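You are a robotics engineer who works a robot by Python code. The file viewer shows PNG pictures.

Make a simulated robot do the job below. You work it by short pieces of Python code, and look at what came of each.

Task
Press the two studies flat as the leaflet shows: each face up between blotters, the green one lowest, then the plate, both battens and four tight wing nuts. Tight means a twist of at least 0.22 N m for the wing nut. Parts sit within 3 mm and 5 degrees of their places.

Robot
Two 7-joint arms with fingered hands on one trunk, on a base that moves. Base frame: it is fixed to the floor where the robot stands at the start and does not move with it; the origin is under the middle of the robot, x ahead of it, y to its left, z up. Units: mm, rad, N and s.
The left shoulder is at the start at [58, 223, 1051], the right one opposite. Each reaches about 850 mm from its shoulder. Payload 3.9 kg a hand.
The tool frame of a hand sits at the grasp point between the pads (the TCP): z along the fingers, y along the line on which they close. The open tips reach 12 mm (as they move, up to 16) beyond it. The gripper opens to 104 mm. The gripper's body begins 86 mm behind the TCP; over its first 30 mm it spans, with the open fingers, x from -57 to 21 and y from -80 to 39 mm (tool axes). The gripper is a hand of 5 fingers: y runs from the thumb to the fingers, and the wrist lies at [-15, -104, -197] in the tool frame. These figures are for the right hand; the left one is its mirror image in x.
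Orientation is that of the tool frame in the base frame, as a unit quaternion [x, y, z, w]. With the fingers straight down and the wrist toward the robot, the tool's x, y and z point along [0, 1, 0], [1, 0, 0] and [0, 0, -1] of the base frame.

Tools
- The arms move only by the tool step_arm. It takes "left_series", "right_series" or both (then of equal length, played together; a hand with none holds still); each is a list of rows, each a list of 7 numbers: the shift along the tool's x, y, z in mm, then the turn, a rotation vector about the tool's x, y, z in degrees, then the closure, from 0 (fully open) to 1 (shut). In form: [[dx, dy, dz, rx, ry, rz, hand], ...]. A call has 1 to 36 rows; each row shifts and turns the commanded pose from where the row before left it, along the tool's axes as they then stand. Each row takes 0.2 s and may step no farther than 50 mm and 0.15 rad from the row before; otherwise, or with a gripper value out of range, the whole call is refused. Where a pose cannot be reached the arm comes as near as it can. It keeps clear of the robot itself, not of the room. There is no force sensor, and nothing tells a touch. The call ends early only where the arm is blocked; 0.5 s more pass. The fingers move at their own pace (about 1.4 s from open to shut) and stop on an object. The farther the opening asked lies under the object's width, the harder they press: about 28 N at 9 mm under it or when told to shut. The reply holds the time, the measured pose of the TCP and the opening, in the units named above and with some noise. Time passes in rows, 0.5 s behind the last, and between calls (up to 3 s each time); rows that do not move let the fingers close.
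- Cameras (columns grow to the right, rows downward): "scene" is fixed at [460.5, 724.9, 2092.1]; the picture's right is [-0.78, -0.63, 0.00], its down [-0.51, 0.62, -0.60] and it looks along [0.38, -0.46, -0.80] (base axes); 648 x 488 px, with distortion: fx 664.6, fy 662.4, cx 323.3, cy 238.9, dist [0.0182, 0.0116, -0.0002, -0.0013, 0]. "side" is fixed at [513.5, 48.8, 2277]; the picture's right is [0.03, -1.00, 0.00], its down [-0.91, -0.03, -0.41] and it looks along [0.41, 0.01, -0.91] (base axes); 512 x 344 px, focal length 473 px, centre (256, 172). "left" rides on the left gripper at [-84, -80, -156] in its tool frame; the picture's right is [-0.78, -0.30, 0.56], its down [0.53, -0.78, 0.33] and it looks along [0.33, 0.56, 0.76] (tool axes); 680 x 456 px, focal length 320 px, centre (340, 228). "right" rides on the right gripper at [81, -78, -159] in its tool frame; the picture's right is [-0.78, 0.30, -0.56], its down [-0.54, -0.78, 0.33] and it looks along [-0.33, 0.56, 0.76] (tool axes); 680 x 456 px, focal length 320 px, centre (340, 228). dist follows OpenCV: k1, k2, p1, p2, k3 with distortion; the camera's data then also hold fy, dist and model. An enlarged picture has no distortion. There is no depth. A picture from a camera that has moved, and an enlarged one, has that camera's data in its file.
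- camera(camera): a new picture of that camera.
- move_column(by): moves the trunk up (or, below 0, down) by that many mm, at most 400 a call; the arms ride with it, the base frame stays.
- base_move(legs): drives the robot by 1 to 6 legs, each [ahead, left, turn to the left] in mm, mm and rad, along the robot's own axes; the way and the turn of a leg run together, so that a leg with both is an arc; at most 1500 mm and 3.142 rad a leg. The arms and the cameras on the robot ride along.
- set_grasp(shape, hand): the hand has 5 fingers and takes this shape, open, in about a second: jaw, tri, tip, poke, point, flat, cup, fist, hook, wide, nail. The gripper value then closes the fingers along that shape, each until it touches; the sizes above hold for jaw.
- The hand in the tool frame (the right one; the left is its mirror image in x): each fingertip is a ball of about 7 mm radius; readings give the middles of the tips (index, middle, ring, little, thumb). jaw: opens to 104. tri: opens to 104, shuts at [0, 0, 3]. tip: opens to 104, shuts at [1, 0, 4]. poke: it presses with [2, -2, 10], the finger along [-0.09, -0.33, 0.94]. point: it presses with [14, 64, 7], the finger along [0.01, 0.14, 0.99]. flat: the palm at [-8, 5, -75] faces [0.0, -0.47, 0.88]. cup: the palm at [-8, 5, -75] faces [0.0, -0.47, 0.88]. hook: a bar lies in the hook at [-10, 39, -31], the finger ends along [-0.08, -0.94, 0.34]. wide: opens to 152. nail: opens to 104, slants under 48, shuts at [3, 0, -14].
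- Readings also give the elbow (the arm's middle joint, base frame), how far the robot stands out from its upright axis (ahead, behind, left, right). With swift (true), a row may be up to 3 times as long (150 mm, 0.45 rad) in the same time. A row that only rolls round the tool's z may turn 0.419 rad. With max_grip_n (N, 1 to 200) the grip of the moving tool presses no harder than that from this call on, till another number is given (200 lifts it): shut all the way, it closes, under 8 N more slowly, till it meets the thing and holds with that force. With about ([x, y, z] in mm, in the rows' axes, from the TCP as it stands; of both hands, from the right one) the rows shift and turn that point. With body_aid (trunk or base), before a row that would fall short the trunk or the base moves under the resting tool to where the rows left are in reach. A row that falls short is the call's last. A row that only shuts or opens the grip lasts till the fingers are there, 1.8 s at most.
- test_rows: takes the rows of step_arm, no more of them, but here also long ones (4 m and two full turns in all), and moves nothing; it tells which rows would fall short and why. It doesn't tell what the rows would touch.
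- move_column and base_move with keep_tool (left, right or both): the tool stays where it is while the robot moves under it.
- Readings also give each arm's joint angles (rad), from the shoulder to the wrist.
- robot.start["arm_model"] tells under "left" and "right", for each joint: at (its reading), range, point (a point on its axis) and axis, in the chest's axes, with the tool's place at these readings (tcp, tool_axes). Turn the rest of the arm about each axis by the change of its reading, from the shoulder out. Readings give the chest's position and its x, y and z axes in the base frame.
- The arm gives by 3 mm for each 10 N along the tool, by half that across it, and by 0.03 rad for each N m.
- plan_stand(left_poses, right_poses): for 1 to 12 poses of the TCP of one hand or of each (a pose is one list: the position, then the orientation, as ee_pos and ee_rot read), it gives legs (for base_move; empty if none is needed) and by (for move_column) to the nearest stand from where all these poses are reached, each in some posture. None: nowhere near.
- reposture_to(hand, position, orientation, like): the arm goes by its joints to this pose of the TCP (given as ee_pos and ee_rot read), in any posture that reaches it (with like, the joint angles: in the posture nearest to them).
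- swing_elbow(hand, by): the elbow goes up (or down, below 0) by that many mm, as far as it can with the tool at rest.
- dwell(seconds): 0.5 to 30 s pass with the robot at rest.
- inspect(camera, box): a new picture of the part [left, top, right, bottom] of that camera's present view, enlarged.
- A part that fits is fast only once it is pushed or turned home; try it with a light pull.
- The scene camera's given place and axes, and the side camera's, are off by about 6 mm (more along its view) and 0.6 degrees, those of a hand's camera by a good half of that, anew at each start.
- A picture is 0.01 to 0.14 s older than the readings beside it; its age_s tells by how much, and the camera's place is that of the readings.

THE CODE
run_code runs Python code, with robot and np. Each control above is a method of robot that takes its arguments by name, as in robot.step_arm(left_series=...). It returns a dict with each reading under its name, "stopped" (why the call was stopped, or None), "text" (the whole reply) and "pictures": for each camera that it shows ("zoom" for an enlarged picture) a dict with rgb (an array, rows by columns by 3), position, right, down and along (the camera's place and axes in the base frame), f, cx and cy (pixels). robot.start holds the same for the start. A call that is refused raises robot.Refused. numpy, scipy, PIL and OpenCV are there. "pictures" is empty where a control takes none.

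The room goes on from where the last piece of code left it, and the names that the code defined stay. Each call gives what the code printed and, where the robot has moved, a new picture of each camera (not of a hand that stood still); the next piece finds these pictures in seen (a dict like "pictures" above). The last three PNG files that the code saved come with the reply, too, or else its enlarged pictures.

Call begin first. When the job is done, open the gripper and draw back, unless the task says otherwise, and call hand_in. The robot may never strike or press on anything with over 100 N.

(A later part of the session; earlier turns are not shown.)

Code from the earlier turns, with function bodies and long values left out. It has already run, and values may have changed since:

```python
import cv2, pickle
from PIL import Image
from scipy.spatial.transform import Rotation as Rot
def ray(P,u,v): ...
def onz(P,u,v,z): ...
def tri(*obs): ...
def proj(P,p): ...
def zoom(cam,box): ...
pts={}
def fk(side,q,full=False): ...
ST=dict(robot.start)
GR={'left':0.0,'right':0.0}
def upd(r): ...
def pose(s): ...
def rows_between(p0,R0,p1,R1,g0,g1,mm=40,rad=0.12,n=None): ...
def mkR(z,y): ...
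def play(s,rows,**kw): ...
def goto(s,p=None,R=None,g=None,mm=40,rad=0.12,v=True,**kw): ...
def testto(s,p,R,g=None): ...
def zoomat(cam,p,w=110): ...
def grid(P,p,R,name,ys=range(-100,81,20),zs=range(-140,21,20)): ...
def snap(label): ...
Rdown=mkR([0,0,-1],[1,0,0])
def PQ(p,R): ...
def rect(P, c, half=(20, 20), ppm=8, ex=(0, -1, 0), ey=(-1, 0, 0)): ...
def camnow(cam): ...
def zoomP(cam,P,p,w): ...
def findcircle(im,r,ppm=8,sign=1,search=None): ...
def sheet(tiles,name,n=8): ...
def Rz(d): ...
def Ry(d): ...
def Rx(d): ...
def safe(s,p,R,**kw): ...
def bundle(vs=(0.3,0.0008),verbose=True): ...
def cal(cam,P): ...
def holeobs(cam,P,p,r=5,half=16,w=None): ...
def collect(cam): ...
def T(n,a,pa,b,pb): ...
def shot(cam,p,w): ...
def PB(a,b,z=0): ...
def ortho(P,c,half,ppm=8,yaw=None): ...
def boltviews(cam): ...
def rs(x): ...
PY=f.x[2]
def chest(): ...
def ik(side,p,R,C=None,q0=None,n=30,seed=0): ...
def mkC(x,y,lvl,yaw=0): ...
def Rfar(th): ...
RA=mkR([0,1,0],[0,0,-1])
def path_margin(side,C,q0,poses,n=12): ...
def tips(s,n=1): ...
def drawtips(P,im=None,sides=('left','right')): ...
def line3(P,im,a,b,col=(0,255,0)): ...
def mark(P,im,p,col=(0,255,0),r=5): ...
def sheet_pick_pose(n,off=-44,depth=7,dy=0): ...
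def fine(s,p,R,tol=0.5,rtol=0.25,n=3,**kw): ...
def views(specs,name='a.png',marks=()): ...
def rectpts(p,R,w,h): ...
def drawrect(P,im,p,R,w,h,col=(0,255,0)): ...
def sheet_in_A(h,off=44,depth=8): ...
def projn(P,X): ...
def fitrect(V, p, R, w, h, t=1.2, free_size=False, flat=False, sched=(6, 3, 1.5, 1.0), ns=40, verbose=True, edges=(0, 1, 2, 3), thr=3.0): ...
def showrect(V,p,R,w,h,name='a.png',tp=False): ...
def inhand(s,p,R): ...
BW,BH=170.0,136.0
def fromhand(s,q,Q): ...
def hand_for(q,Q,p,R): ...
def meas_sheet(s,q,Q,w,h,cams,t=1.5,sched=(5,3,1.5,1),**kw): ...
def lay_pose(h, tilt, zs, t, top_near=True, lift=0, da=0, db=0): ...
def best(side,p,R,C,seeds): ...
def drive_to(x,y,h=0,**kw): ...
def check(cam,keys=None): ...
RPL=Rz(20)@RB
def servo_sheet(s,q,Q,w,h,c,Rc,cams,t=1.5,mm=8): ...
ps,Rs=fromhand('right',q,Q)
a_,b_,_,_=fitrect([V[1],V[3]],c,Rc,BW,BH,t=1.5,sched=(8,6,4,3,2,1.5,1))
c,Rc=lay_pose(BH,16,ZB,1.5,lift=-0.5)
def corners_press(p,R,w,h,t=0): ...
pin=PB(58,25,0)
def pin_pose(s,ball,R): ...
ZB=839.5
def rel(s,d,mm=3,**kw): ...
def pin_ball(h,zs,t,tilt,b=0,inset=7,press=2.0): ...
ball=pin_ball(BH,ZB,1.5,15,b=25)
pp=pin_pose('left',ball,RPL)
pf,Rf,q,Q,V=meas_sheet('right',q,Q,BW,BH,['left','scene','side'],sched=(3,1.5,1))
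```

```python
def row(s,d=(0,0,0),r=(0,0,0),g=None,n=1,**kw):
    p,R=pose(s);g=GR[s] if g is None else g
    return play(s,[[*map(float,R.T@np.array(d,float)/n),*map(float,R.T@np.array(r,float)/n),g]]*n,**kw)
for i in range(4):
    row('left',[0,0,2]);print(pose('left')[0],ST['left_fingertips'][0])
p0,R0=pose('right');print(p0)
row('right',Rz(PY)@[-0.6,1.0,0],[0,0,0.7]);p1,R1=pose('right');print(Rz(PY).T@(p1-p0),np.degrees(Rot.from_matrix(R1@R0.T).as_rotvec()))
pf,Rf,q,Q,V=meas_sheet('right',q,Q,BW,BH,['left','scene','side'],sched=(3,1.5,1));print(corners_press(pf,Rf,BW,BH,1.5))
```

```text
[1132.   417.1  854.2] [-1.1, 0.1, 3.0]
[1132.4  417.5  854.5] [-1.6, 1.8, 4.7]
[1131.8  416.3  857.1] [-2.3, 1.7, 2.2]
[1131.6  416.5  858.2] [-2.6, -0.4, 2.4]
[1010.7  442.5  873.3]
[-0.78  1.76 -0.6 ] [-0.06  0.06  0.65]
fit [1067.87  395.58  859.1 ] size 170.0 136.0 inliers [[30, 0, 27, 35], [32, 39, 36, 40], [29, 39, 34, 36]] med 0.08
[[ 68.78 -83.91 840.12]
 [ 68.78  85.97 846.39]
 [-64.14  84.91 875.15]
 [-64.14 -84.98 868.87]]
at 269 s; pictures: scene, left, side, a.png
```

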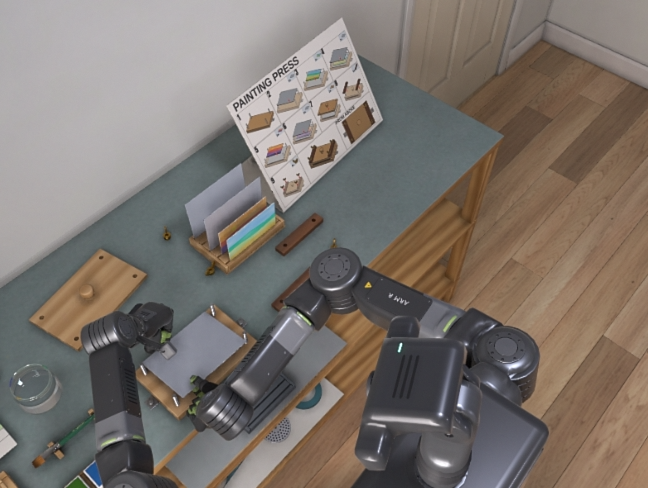

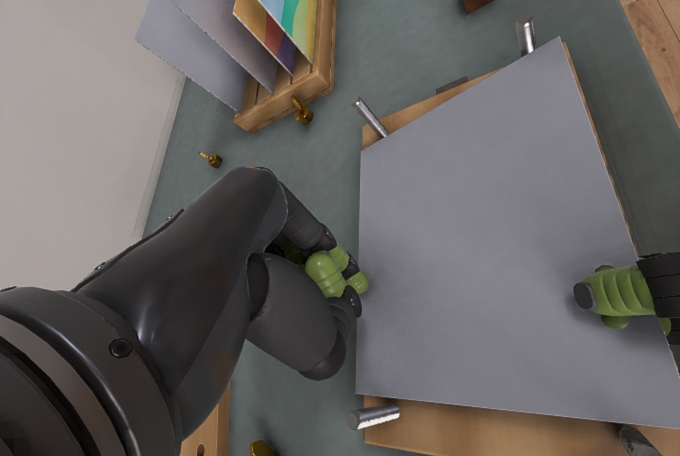

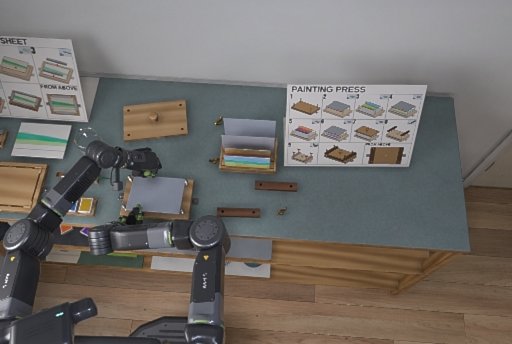

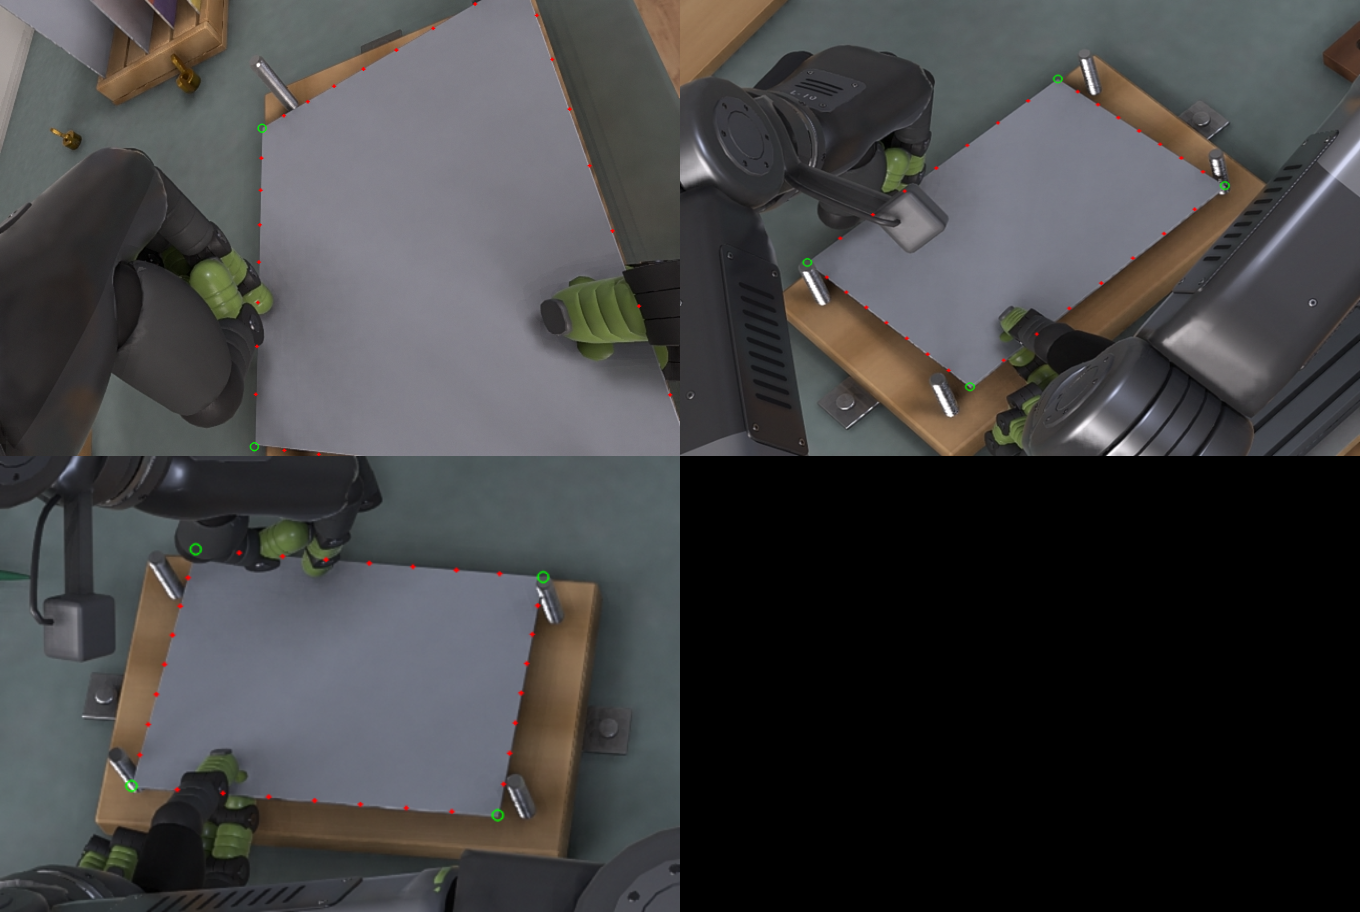

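```python
row('left',[0,0,-6.6],n=3);print(pose('left')[0])
pf,Rf,q,Q,V=meas_sheet('right',q,Q,BW,BH,['left','scene','side'],sched=(5,3,1.5,1));print(corners_press(pf,Rf,BW,BH,1.5))
row('right',g=0.93);print(ST['right_opening'],ST['right_fingertips'])
row('right',Rz(PY)@[-24,0,-7],n=10)
row('right',Rz(PY)@[-20,0,0],n=3)
print(pose('right')[0],pose('left')[0])
FN=Rz(PY)@np.column_stack([[0,1,0],[-1,0,0],[0,0,1.]])
def meas_flat(w,h,ztop,cams=('left','scene','side'),t=1.5,d=(0,0),sched=(5,3,1.5,1),flat=True,name='a.png',**kw):
    c=PB(*d,ztop);W={'left':560,'right':560,'scene':150,'side':90}
    V=[shot(k,c,W[k]) for k in cams];V=[v for v in V if v is not None]
    p,R,w_,h_=fitrect(V,c,FN,w,h,t=t,sched=sched,flat=flat,**kw);showrect(V,p,R,w_,h_,name)
    print('offset (a,b,z)',Rz(PY).T@(p-PB(0,0,0)),'rot',np.degrees(Rot.from_matrix(Rz(PY).T@R@FN.T@Rz(PY)).as_rotvec()))
    return p,R,V
_=meas_flat(BW,BH,ZB+1.5,flat=False)
```

```text
[1131.8  418.   854.6]
fit [1067.76  395.85  858.31] size 170.0 136.0 inliers [[1, 0, 1, 1], [33, 39, 37, 40], [28, 40, 33, 37]] med 0.07
[[ 68.84 -83.63 839.81]
 [ 67.1   86.36 839.77]
 [-64.54  85.03 873.91]
 [-62.8  -84.96 873.95]]
6.3 [[7.9, 8.8, 3.4], [-8.2, 8.8, 4.1], [-25.2, -3.7, -65.9], [-37.0, -5.3, -70.7], [-1.2, -8.8, 2.3]]
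[966.9 446.4 866.1] [1131.4  417.1  851.9]
fit [1065.18  395.84  842.  ] size 170.0 136.0 inliers [[31, 0, 37, 33], [32, 37, 40, 39], [28, 40, 40, 35]] med 0.11
offset (a,b,z) [ -0.06   0.57 842.  ] rot [-0.1   0.56  0.56]
at 275 s; pictures: scene, right, left, side, a.png
```

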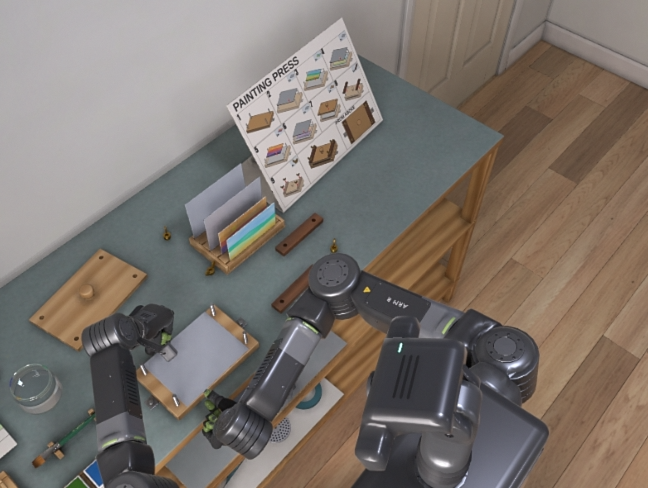

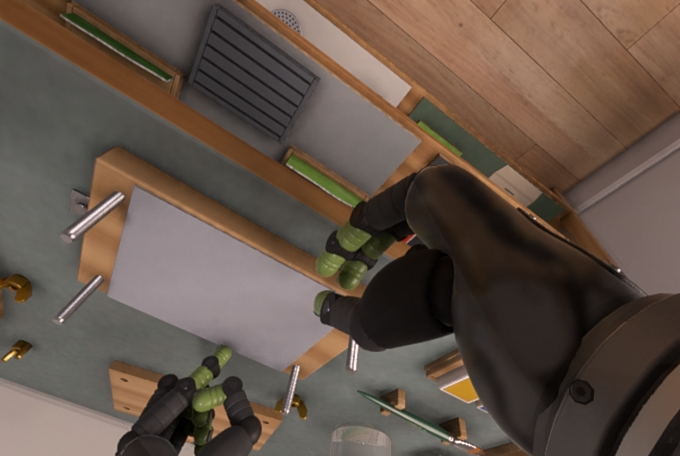

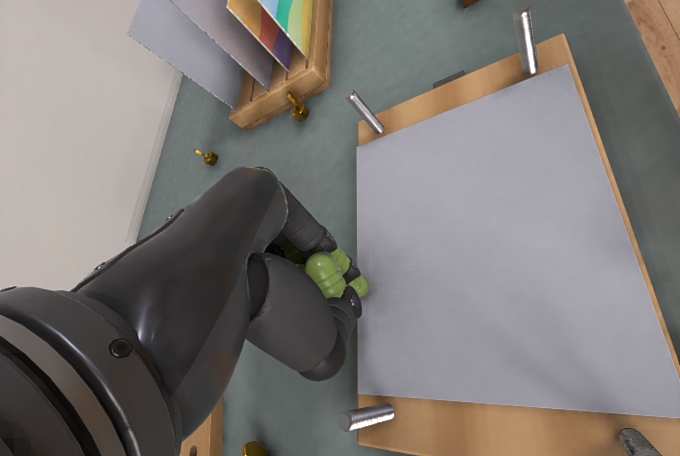

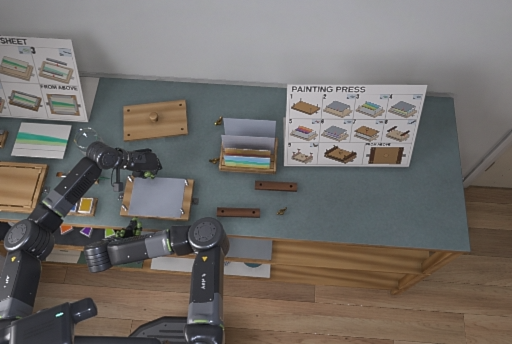

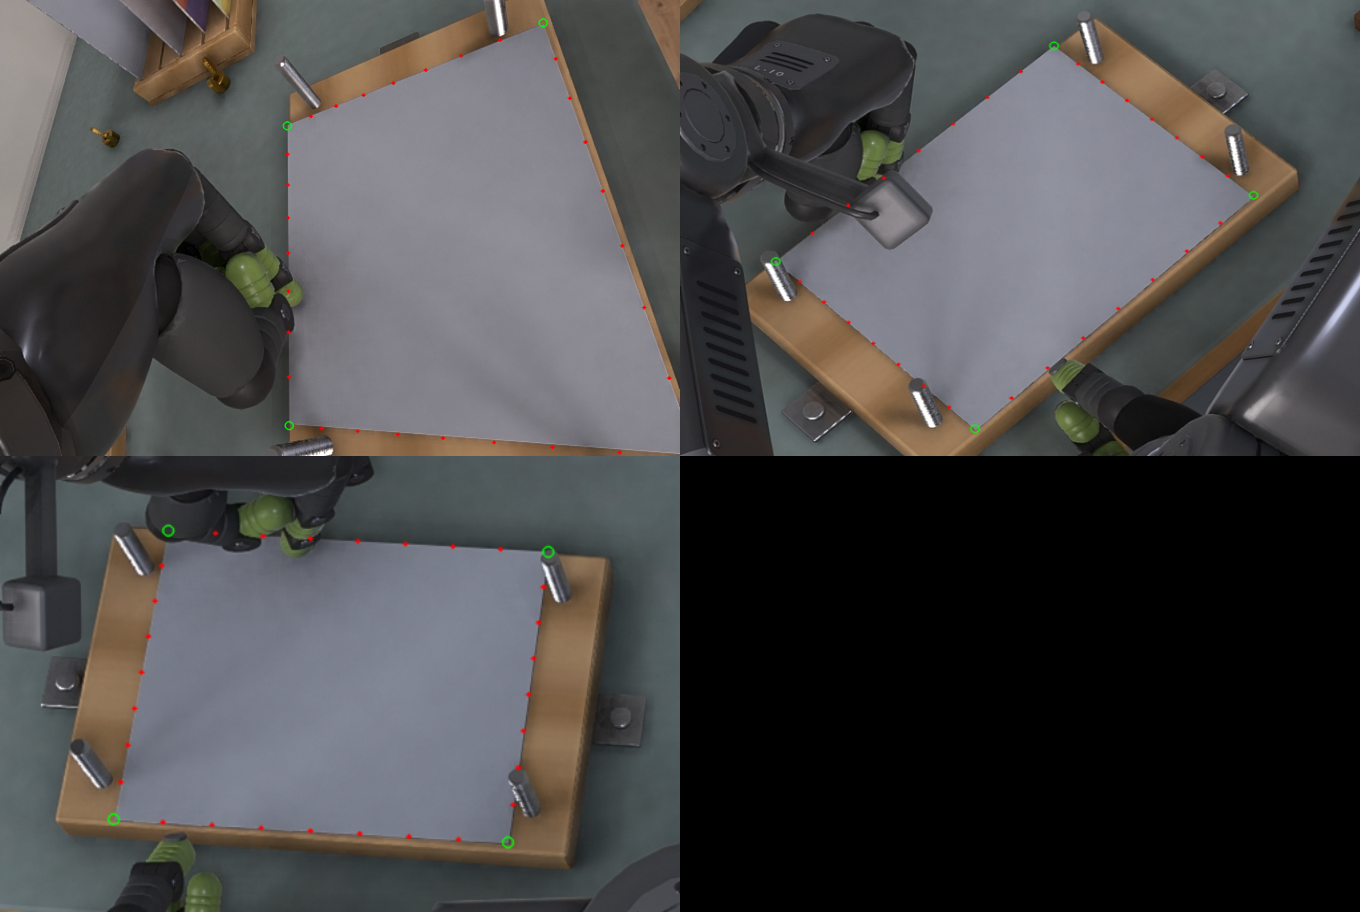

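```python
row('left',[0,0,12],n=3)
a=shot('right',PB(-68,-85,841),115)
im=rect(a,PB(-68,-75,840),(25,10),24,ex=Rz(PY)@[0,-1,0],ey=[0,0,-1]).copy()
for k in range(-10,11): cv2.line(im,(0,240+24*k),(14 if k%5 else 40,240+24*k),(0,255,0),1)
Image.fromarray(im).save('b.png')
safe('left',PB(60,120,1000),RPL,mm=25)
row('right',[0,0,90],n=5)
p_,R_,V=meas_flat(BW,BH,ZB+1.5,cams=('left','scene','side','right'),flat=False,free_size=True)
```

```text
left at [1128.7  513.1 1000.7] err [-2.15  0.82  0.7 ] rot err deg [ 0.13 -0.09  0.04] open 0.1
fit [1065.32  395.8   841.74] size 169.7 136.2 inliers [[40, 3, 2, 39], [40, 37, 32, 40], [40, 31, 26, 33], [40, 17, 27, 20]] med 0.12
offset (a,b,z) [  0.09   0.54 841.74] rot [-0.16  0.55  0.52]
at 279 s; pictures: scene, right, left, side, b.png, a.png
```

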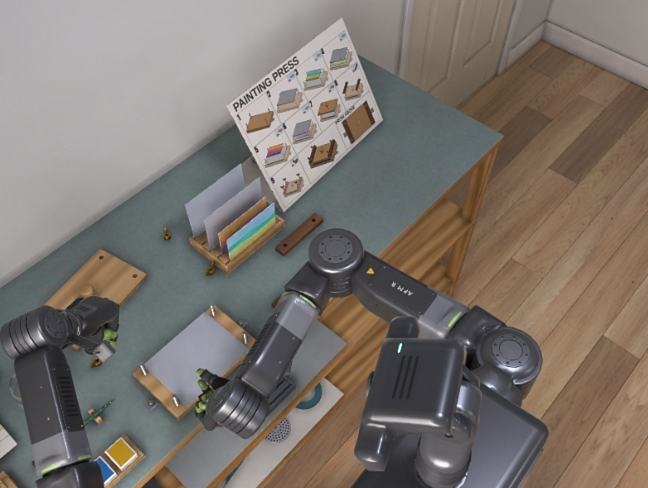

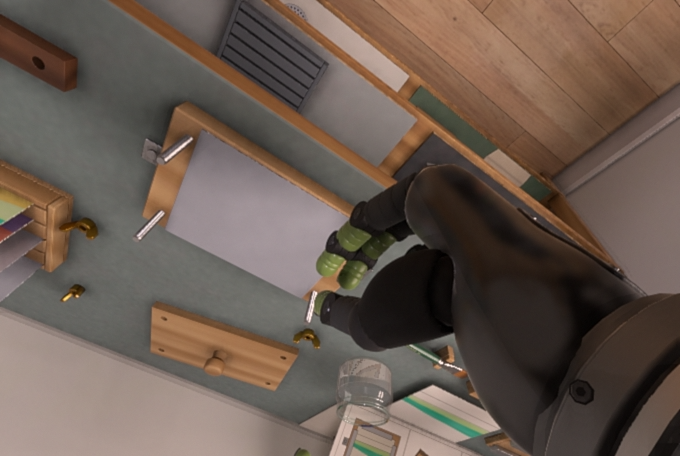

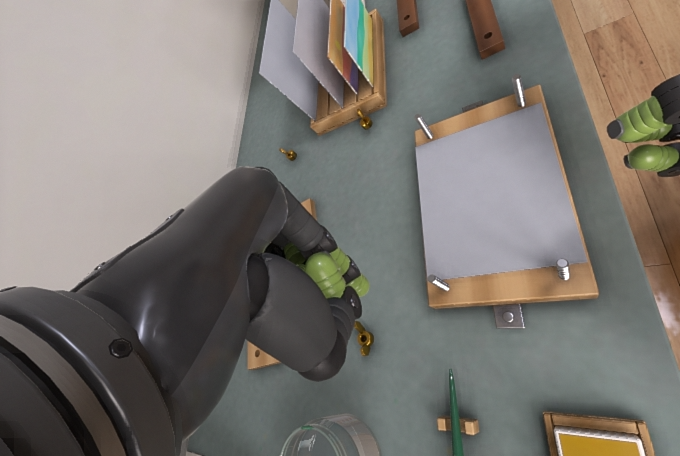

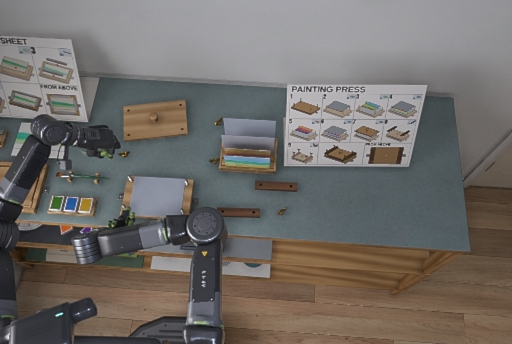

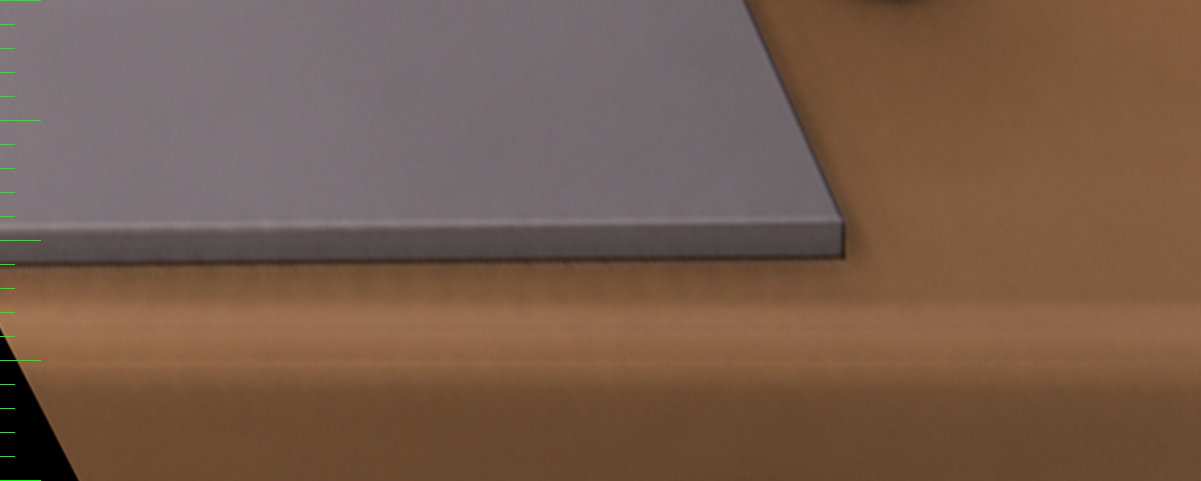

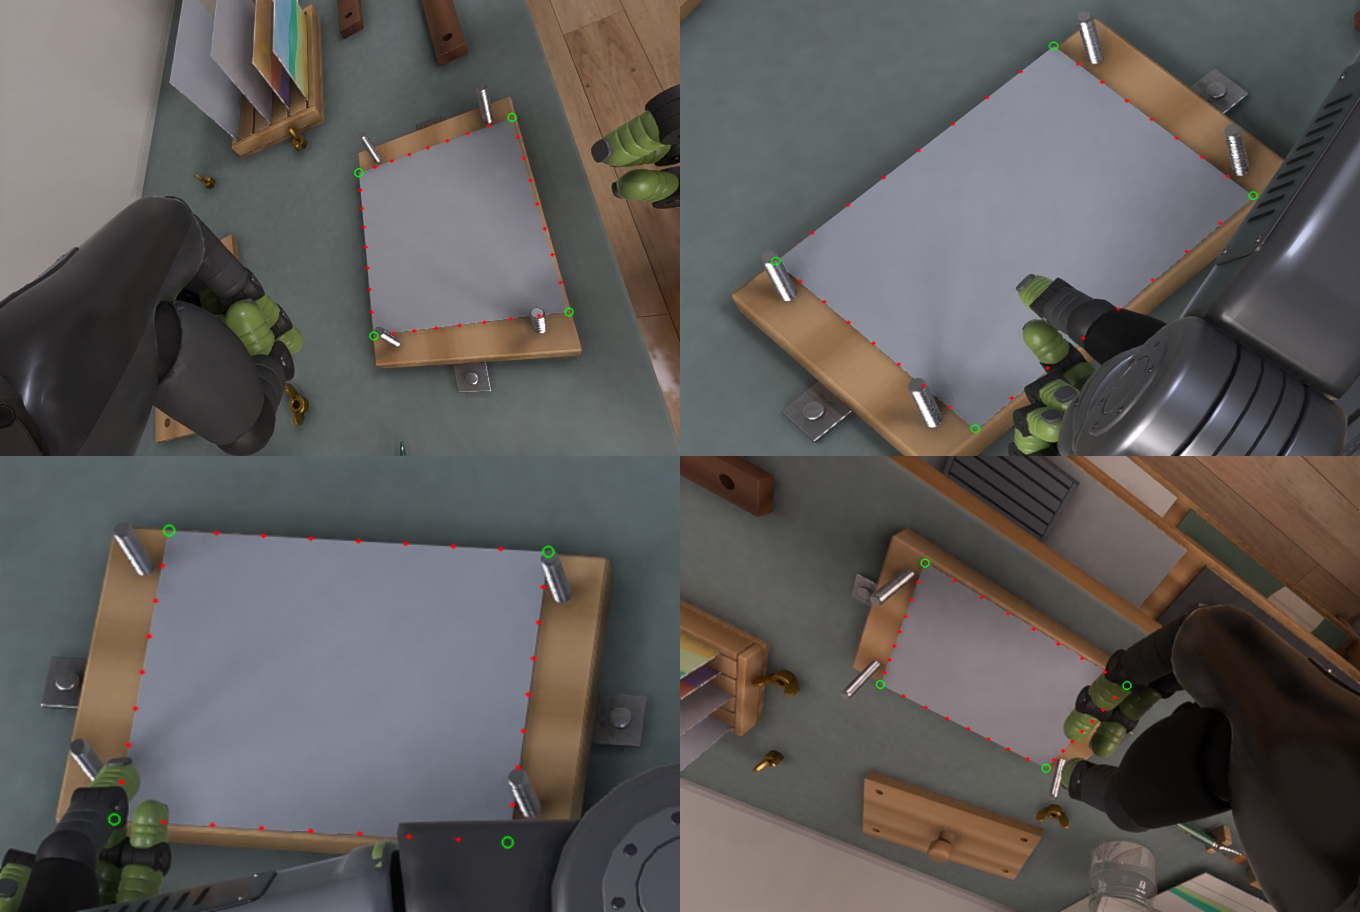

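```python
TB=1.6;ZB=839.7
tl=collect('left')
safe('right',[960,330,1020],RA,mm=30)
safe('right',[940,200,1030],RA,mm=30)
safe('left',[1000,520,1090],Rdown)
upd(robot.set_grasp(shape='tri',hand='left'));GR['left']=0
play('left',[[0,0,0,0,0,0,0.9]])
drive_to(565,190)
print(pose('left')[0],pose('right')[0],ST['right_elbow'])
pk,Rk=sheet_pick_pose('g',off=0,depth=8,dy=-2)
print(pk,testto('left',pk+[0,0,70],Rk))
```

```text
left 26 [('hAl', 4.86), ('hBl', 4.84), ('pfl', 5.07)]
right at [ 959.6  329.3 1019. ] err [-0.4 -0.7 -1. ] rot err deg [0.08 0.32 0.16] open 7.3
right at [ 939.6  199.4 1030.9] err [-0.4 -0.6  0.9] rot err deg [0.   0.16 0.16] open 7.3
left at [ 999.7  523.4 1090. ] err [-0.3  3.4  0. ] rot err deg [0. 0. 0.] open 0.1
robot [562.4, 187.1, 0.003] chest [553.6, 184.3, 1143.4]
[1056.3  303.7 1090.2] [ 997.5  -18.2 1029.4] [709.5, -344.7, 1126.9]
[1172.81  104.38  917.78] every row is in reach
left fingertips at the last pose, as now bent (base frame): [[1186.0, 96.0, 984.0], [1187.0, 114.0, 984.0], [1168.0, 131.0, 1044.0], [1167.0, 142.0, 1050.0], [1161.0, 106.0, 985.0]]
at 294 s; pictures: scene, right, left, side, 649_zoom.png, 650_zoom.png, 651_zoom.png
```

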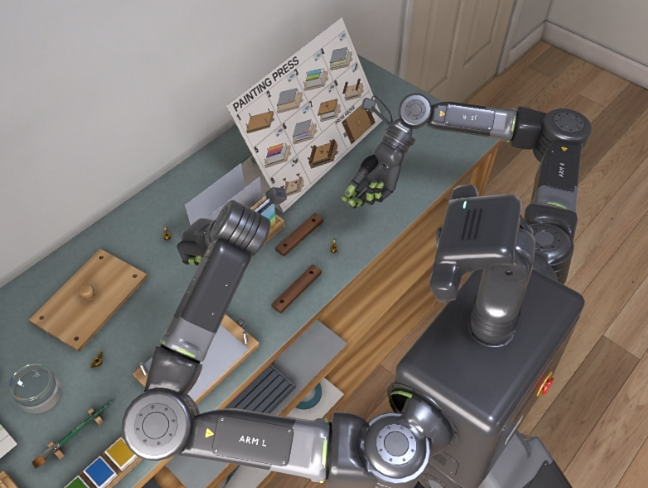

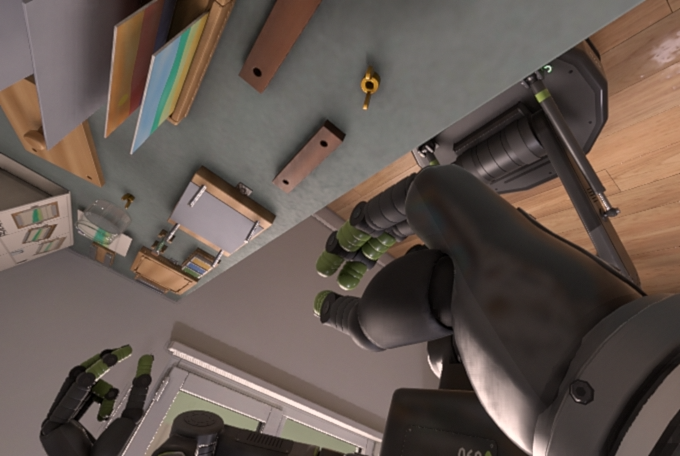

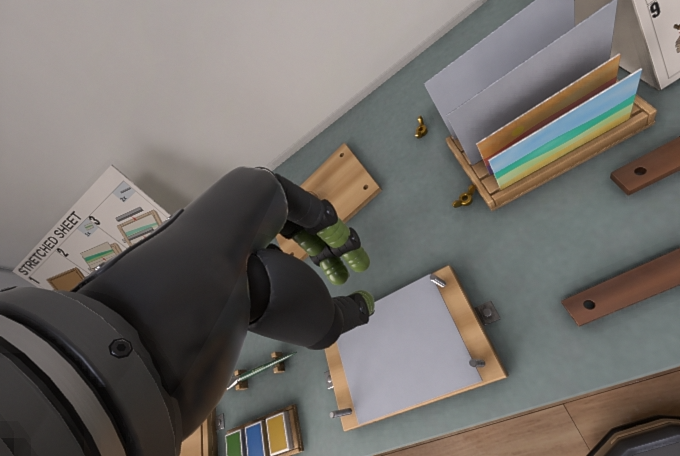

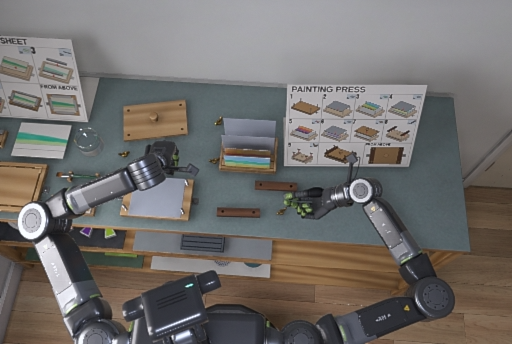

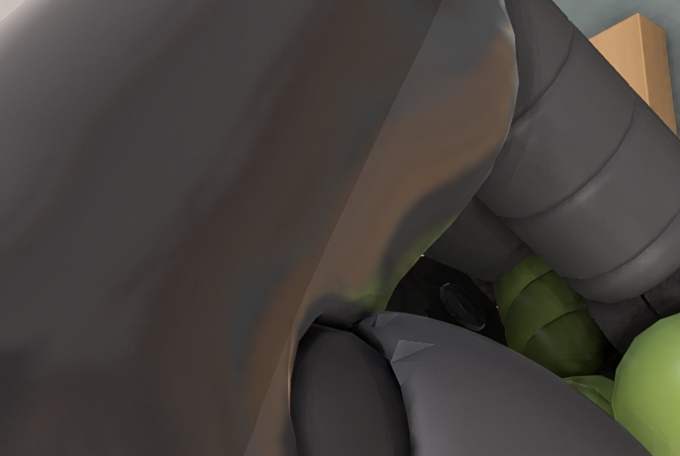

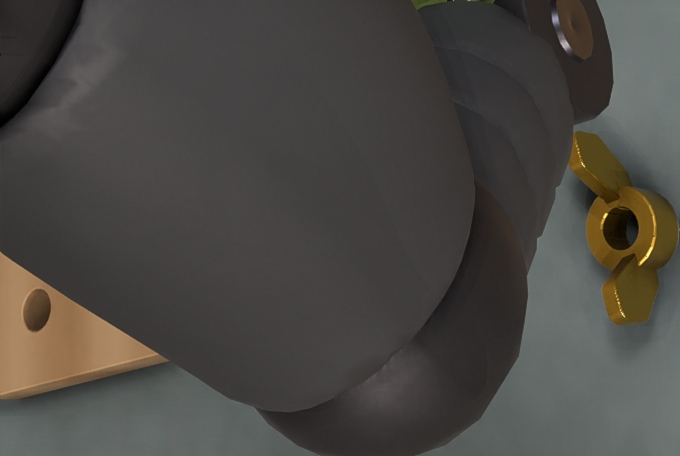

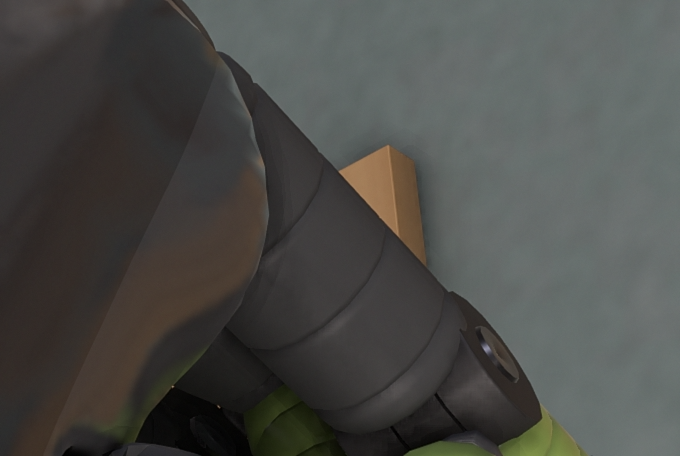

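```python
tl=collect('left')+collect('right');f=bundle(verbose=False)
A1=shot('left',[1220,100,920],260);A2=shot('right',[1210,100,920],260);A3=shot('side',[1230,100,930],86)
ims=[]
for a in (A1,A2,A3):
    im=a['rgb'].copy()
    for n in['g','r','b1','b3']:
        mark(a,im,pts[n+' tl']);mark(a,im,pts[n+' tr'])
    ims.append(im)
for i,im in enumerate(ims): Image.fromarray(im).save('abc'[i]+'.png')
```

```text
left 27 [('hAl', 4.91), ('hBl', 4.89), ('pfr', 5.1), ('pnr', 5.12)]
right 28 [('hAl', 4.99), ('hAr', 5.02), ('hBl', 5.0)]
left [-7.52  0.51 -4.45] [ 0.03 -0.18  0.19] sd [0.37 0.42 0.37] [0.05 0.05 0.04]
right [-0.34  1.62 -0.56] [ 0.18  0.34 -0.09] sd [0.35 0.35 0.3 ] [0.05 0.04 0.03]
side [ 0.03 -0.29  1.29] [-0.24 -0.32  0.31] sd [1.98 2.42 1.44] [0.09 0.07 0.04]
scene [-0.43  1.16  9.14] [ 0.3  -0.02 -0.27] sd [1.79 2.03 1.04] [0.08 0.07 0.03]
rms 0.06847694287725192 max 0.48266754182155897
view corr rms 0.28856866264204534 0.03494932657174534
at 294 s; pictures: a.png, b.png, c.png
```

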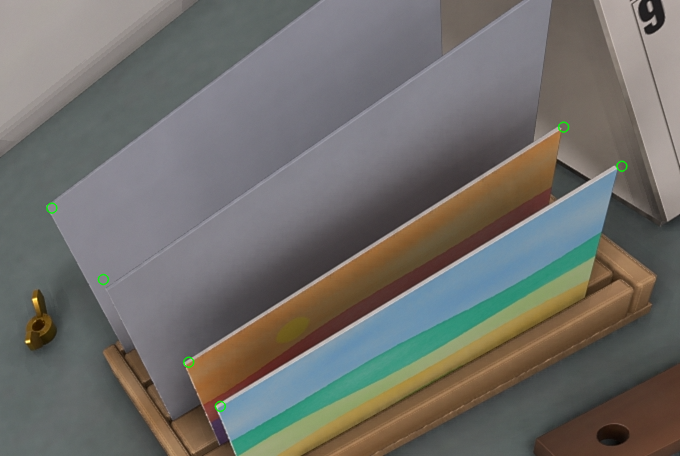

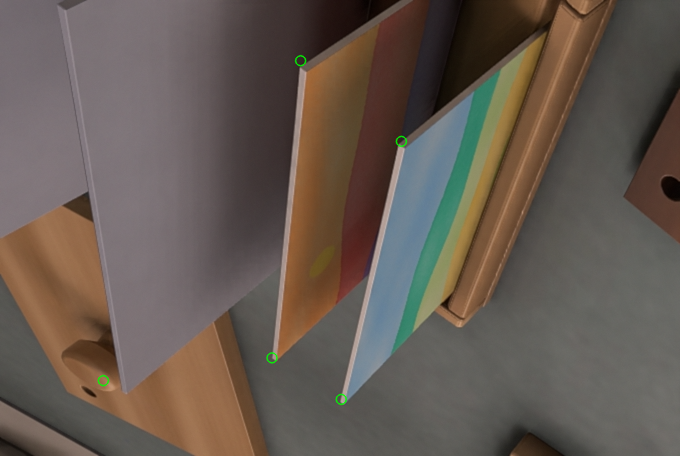

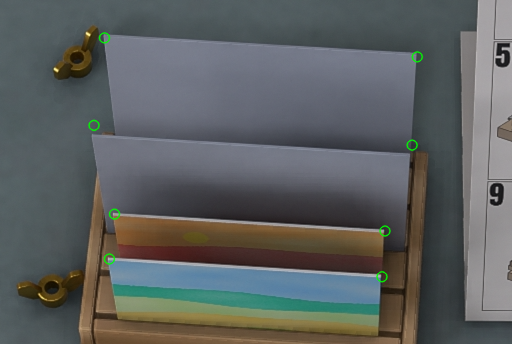

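```python
def tr(n,*o):
    p,e=tri(*[(a,u+.5,v+.5) for a,(u,v) in o]);print(n,p,e,'was',pts.get(n));pts[n]=p
tr('g tl',(A1,(219,404)),(A2,(345,402)),(A3,(109,258)));tr('g tr',(A1,(617,166)),(A2,(402,146)),(A3,(381,276)))
tr('r tl',(A1,(187,361)),(A2,(275,358)),(A3,(114,213)));tr('r tr',(A1,(561,127)),(A2,(305,69)),(A3,(384,230)))
tr('b1 tl',(A1,(105,291)),(A2,(123,390)),(A3,(92,135)));tr('b1 tr',(A2,(66,7)),(A3,(411,154)))
pk,Rk=sheet_pick_pose('g',off=0,depth=8,dy=-1.5)
safe('left',pk+[-10,0,80],Rk,mm=25)
goto('left',pk+[0,0,22],Rk,mm=15);fine('left',pk+[0,0,22],Rk,n=2)
print(ST['left_opening'],ST['left_fingertips'])
row('left',[0,0,-22],n=4);print(pose('left')[0]-pk)
views([('left',pk,250),('right',pk,130)])
```

```text
g tl [1177.89  177.65  923.01] [0.93, 1.41, 0.48] was [1178.51  177.69  922.07]
g tr [1171.01   31.66  923.03] [0.71, 0.62, 0.5] was [1171.1    30.87  922.48]
r tl [1205.13  176.42  923.15] [0.64, 1.03, 0.4] was [1205.1   176.27  923.26]
r tr [1198.19   30.39  922.78] [0.55, 1.0, 0.69] was [1198.93   29.57  921.84]
b1 tl [1232.99  187.92  960.49] [0.78, 0.26, 0.82] was [1238.43  186.49  961.62]
b1 tr [1223.59   17.04  961.52] [1.02, 1.02] was [1230.42   16.45  961.37]
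left at [1163.9  105.2  997.8] err [ 0.95  0.48 -0.72] rot err deg [-0.24  0.09  0.43] open 9.8
left at [1173.1  104.3  941.5] err [ 0.15 -0.42  0.98] rot err deg [ 0.08 -0.24 -0.05] open 9.8
left fine [1175.2  104.3  940.2] err [ 2.25 -0.42 -0.32] rot [-0.08  0.25 -0.14]
9.8 [[-9.5, 12.9, 3.8], [8.8, 12.4, 3.5], [24.8, -7.0, -56.3], [36.6, -7.9, -61.8], [0.4, -12.9, 3.4]]
[0.45 0.18 1.18]
at 301 s; pictures: scene, right, left, side, a.png
```

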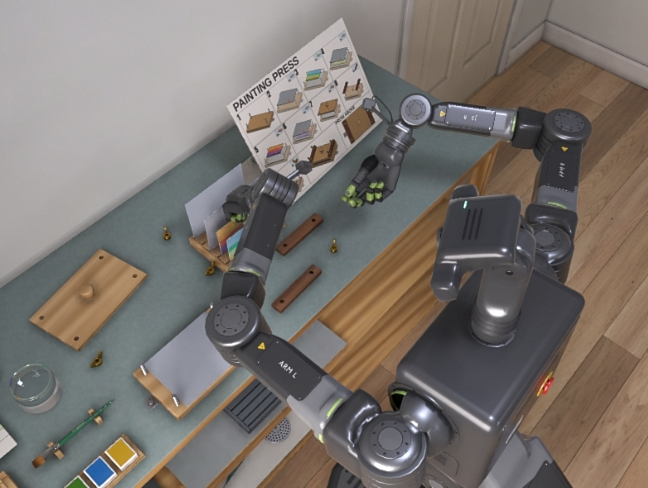

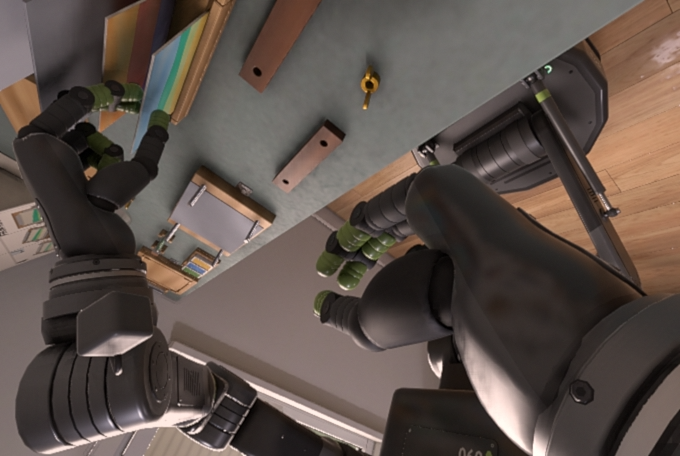

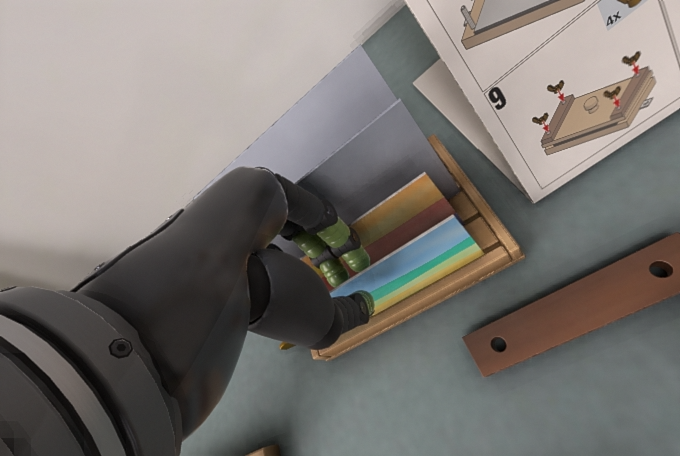

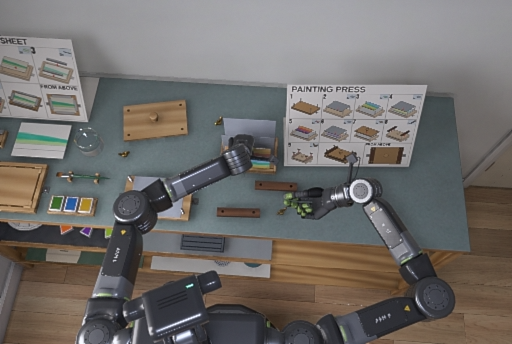

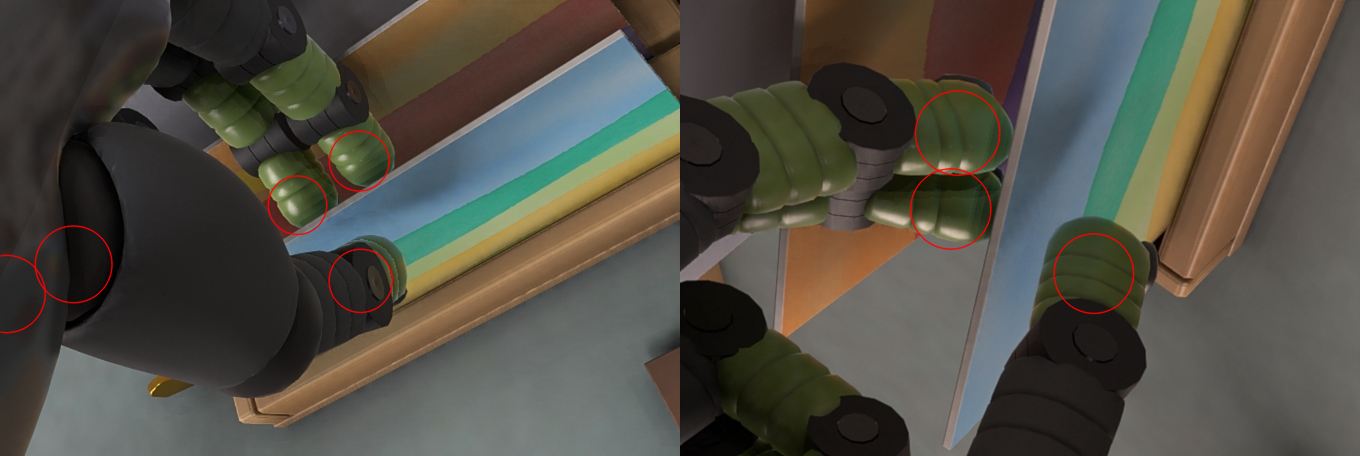

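```python
play('left',[[0,0,0,0,0,0,1.0]],max_grip_n=15)
upd(robot.dwell(seconds=0.5));print(ST['left_opening'],ST['left_fingertips'])
row('left',[0,0,40],n=5);row('left',[-5,0,60],n=4)
RAL=mkR([0,-1,0],[0,0,-1])
safe('left',[1060,220,1060],Rk,mm=25)
SW,SH=146.0,98.0
QA=np.array([[-1,0,0],[0,0,-1],[0,-1,0.]])
qL=np.array([0,-1,3.5-8+SH/2]);QL=QA.copy()
upd(robot.dwell(seconds=0.5))
ps,Rs=fromhand('left',qL,QL)
V=[shot('left',ps,450),shot('scene',ps,150),shot('right',ps,220)]
pf,Rf,w_,h_=fitrect(V,ps,Rs,SW,SH,t=2,free_size=True,sched=(7,5,3,1.5,1));showrect(V,pf,Rf,w_,h_)
qL,QL=inhand('left',pf,Rf);print(qL,QL.round(3))
H=np.array([1050,200,1000.])
print(testto('left',H+[0,44,0],RAL),ST['left_joint angles'])
```

```text
0.0 [[-8.1, 5.6, 4.0], [9.8, 5.7, 4.1], [25.3, -7.1, -63.1], [35.0, -6.9, -68.0], [0.0, -6.6, 1.2]]
left at [1060.6  221.  1061.8] err [0.6 1.  1.8] rot err deg [-0.08  0.08 -0.05] open 0.0
fit [1058.68  216.86 1019.03] size 140.7 95.9 inliers [[40, 40, 23, 17], [3, 4, 8, 3], [38, 37, 36, 26]] med 0.11
[-3.57 -0.43 42.47] [[-1.    0.01 -0.01]
 [ 0.01  0.05 -1.  ]
 [-0.01 -1.   -0.05]]
every row is in reach
left fingertips at the last pose, as now bent (base frame): [[1059.0, 240.0, 992.0], [1043.0, 240.0, 992.0], [1026.0, 309.0, 1002.0], [1014.0, 315.0, 1003.0], [1051.0, 242.0, 1004.0]] [1.672, 0.41, -1.239, 1.826, 1.056, -1.723, 1.232]
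at 308 s; pictures: scene, right, left, side, a.png
```

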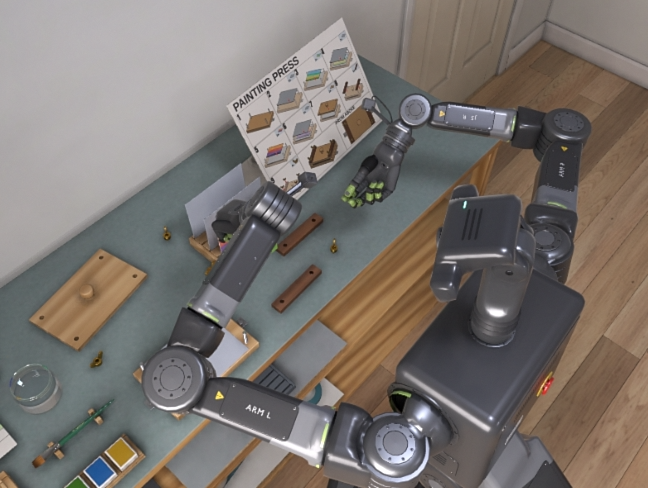

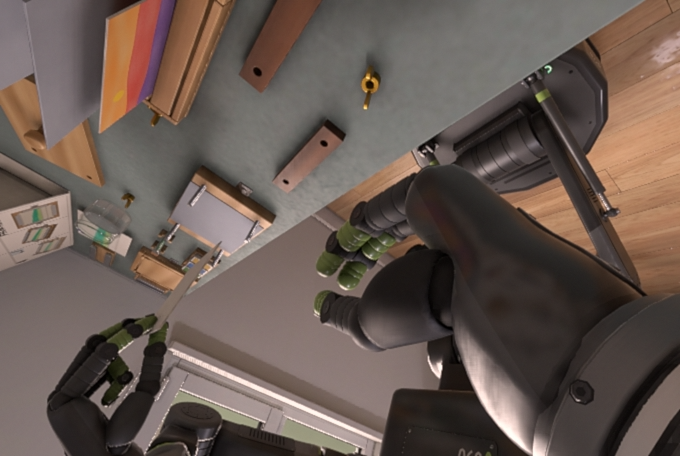

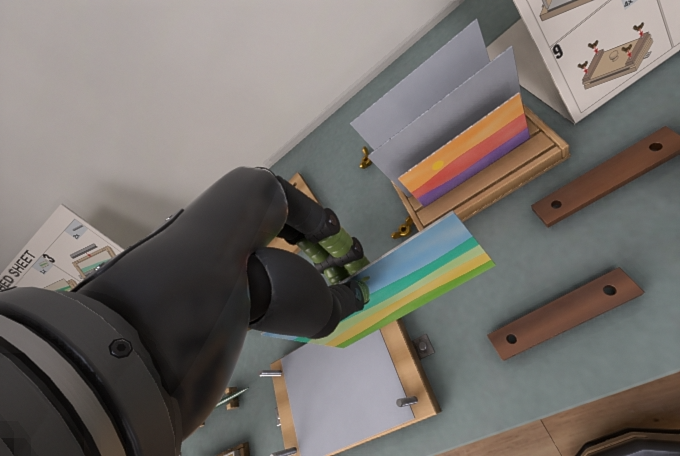

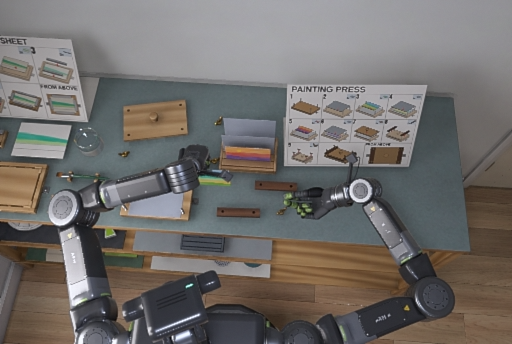

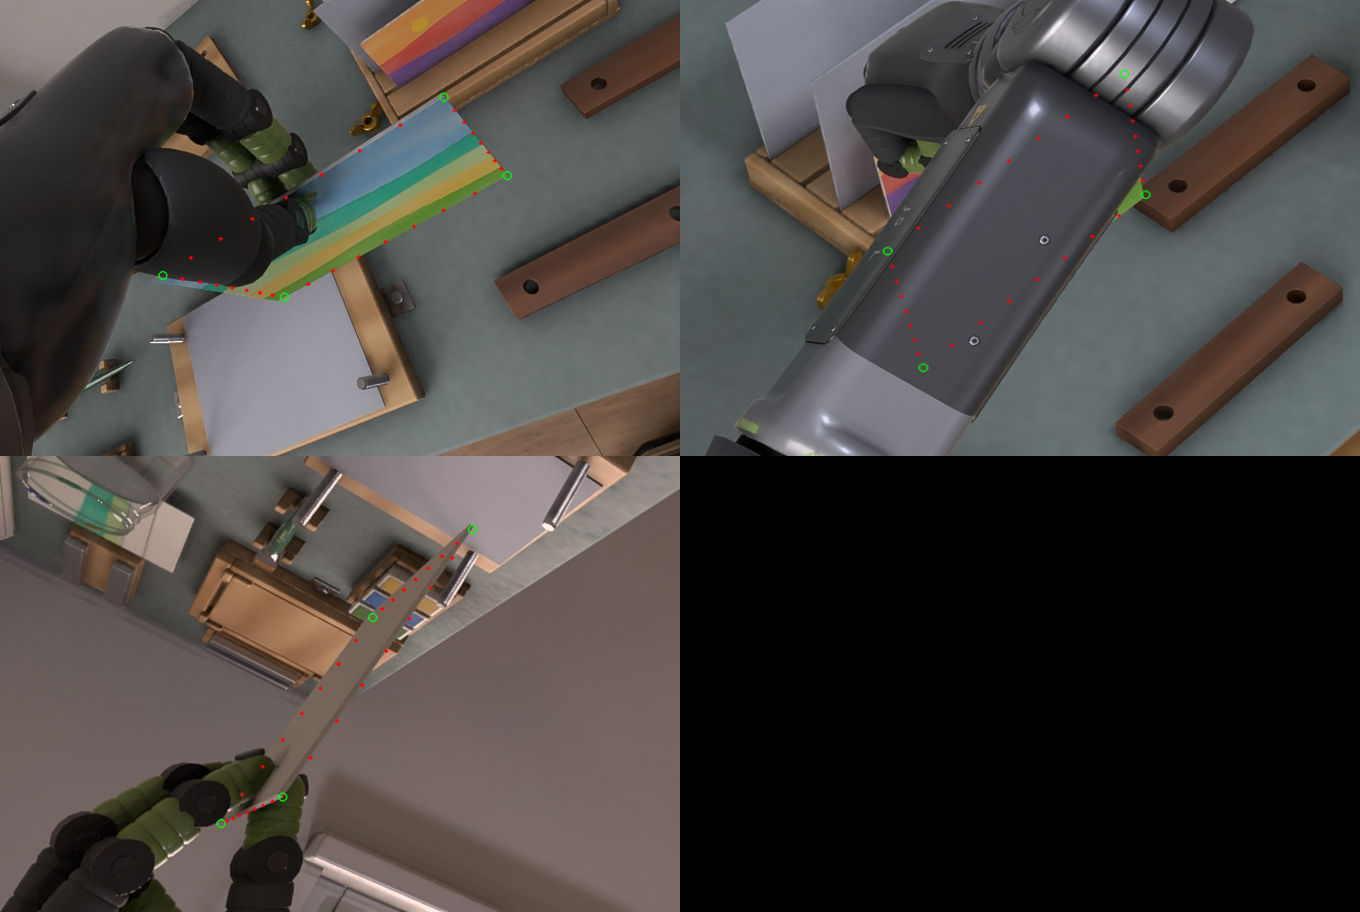

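```python
H=np.array([1050,210,975.])
qL=np.array([0,-0.5,43.5])
RS_L=np.eye(3)   # sheet x along base x, top edge to the robot's left, face up
pl,Rl=hand_for(qL,QL,H,RS_L);print(pl,Rl.round(2))
safe('left',pl,Rl,mm=20,rad=0.1)
play('right',[[0,0,0,0,0,0,0.8]])
safe('right',H+[0,-100,0],RA,mm=25)
upd(robot.dwell(seconds=0.5))
pf,Rf,qL,QL,V=meas_sheet('left',qL,QL,SW,SH,['left','scene','right','side'],t=2,sched=(7,5,3,1.5,1),free_size=True)
print(qL,np.degrees(Rot.from_matrix(Rf).as_rotvec()),ST['left_joint angles'],ST['right_joint angles'])
```

```text
[1050.4   253.47  976.71] [[-1.    0.01 -0.01]
 [ 0.01  0.05 -1.  ]
 [-0.01 -1.   -0.05]]
left at [1052.2  253.2  976.1] err [ 1.8  -0.27 -0.61] rot err deg [-0.07 -0.2  -0.12] open 0.0
right at [1047.5  110.1  976.3] err [-2.5  0.1  1.3] rot err deg [-0.    0.08 -0.08] open 20.8
fit [1052.08  212.52  976.65] size 146.5 97.3 inliers [[40, 40, 3, 17], [34, 40, 33, 40], [26, 19, 5, 21], [40, 40, 35, 40]] med 0.14
[ 0.03 -3.25 41.67] [-1.31  1.31 -0.17] [0.956, 0.703, -0.74, 1.686, 1.745, -1.349, 2.276] [1.426, 0.92, -1.475, 1.702, -0.929, 0.932, -1.073]
at 316 s; pictures: scene, right, left, side, a.png
```

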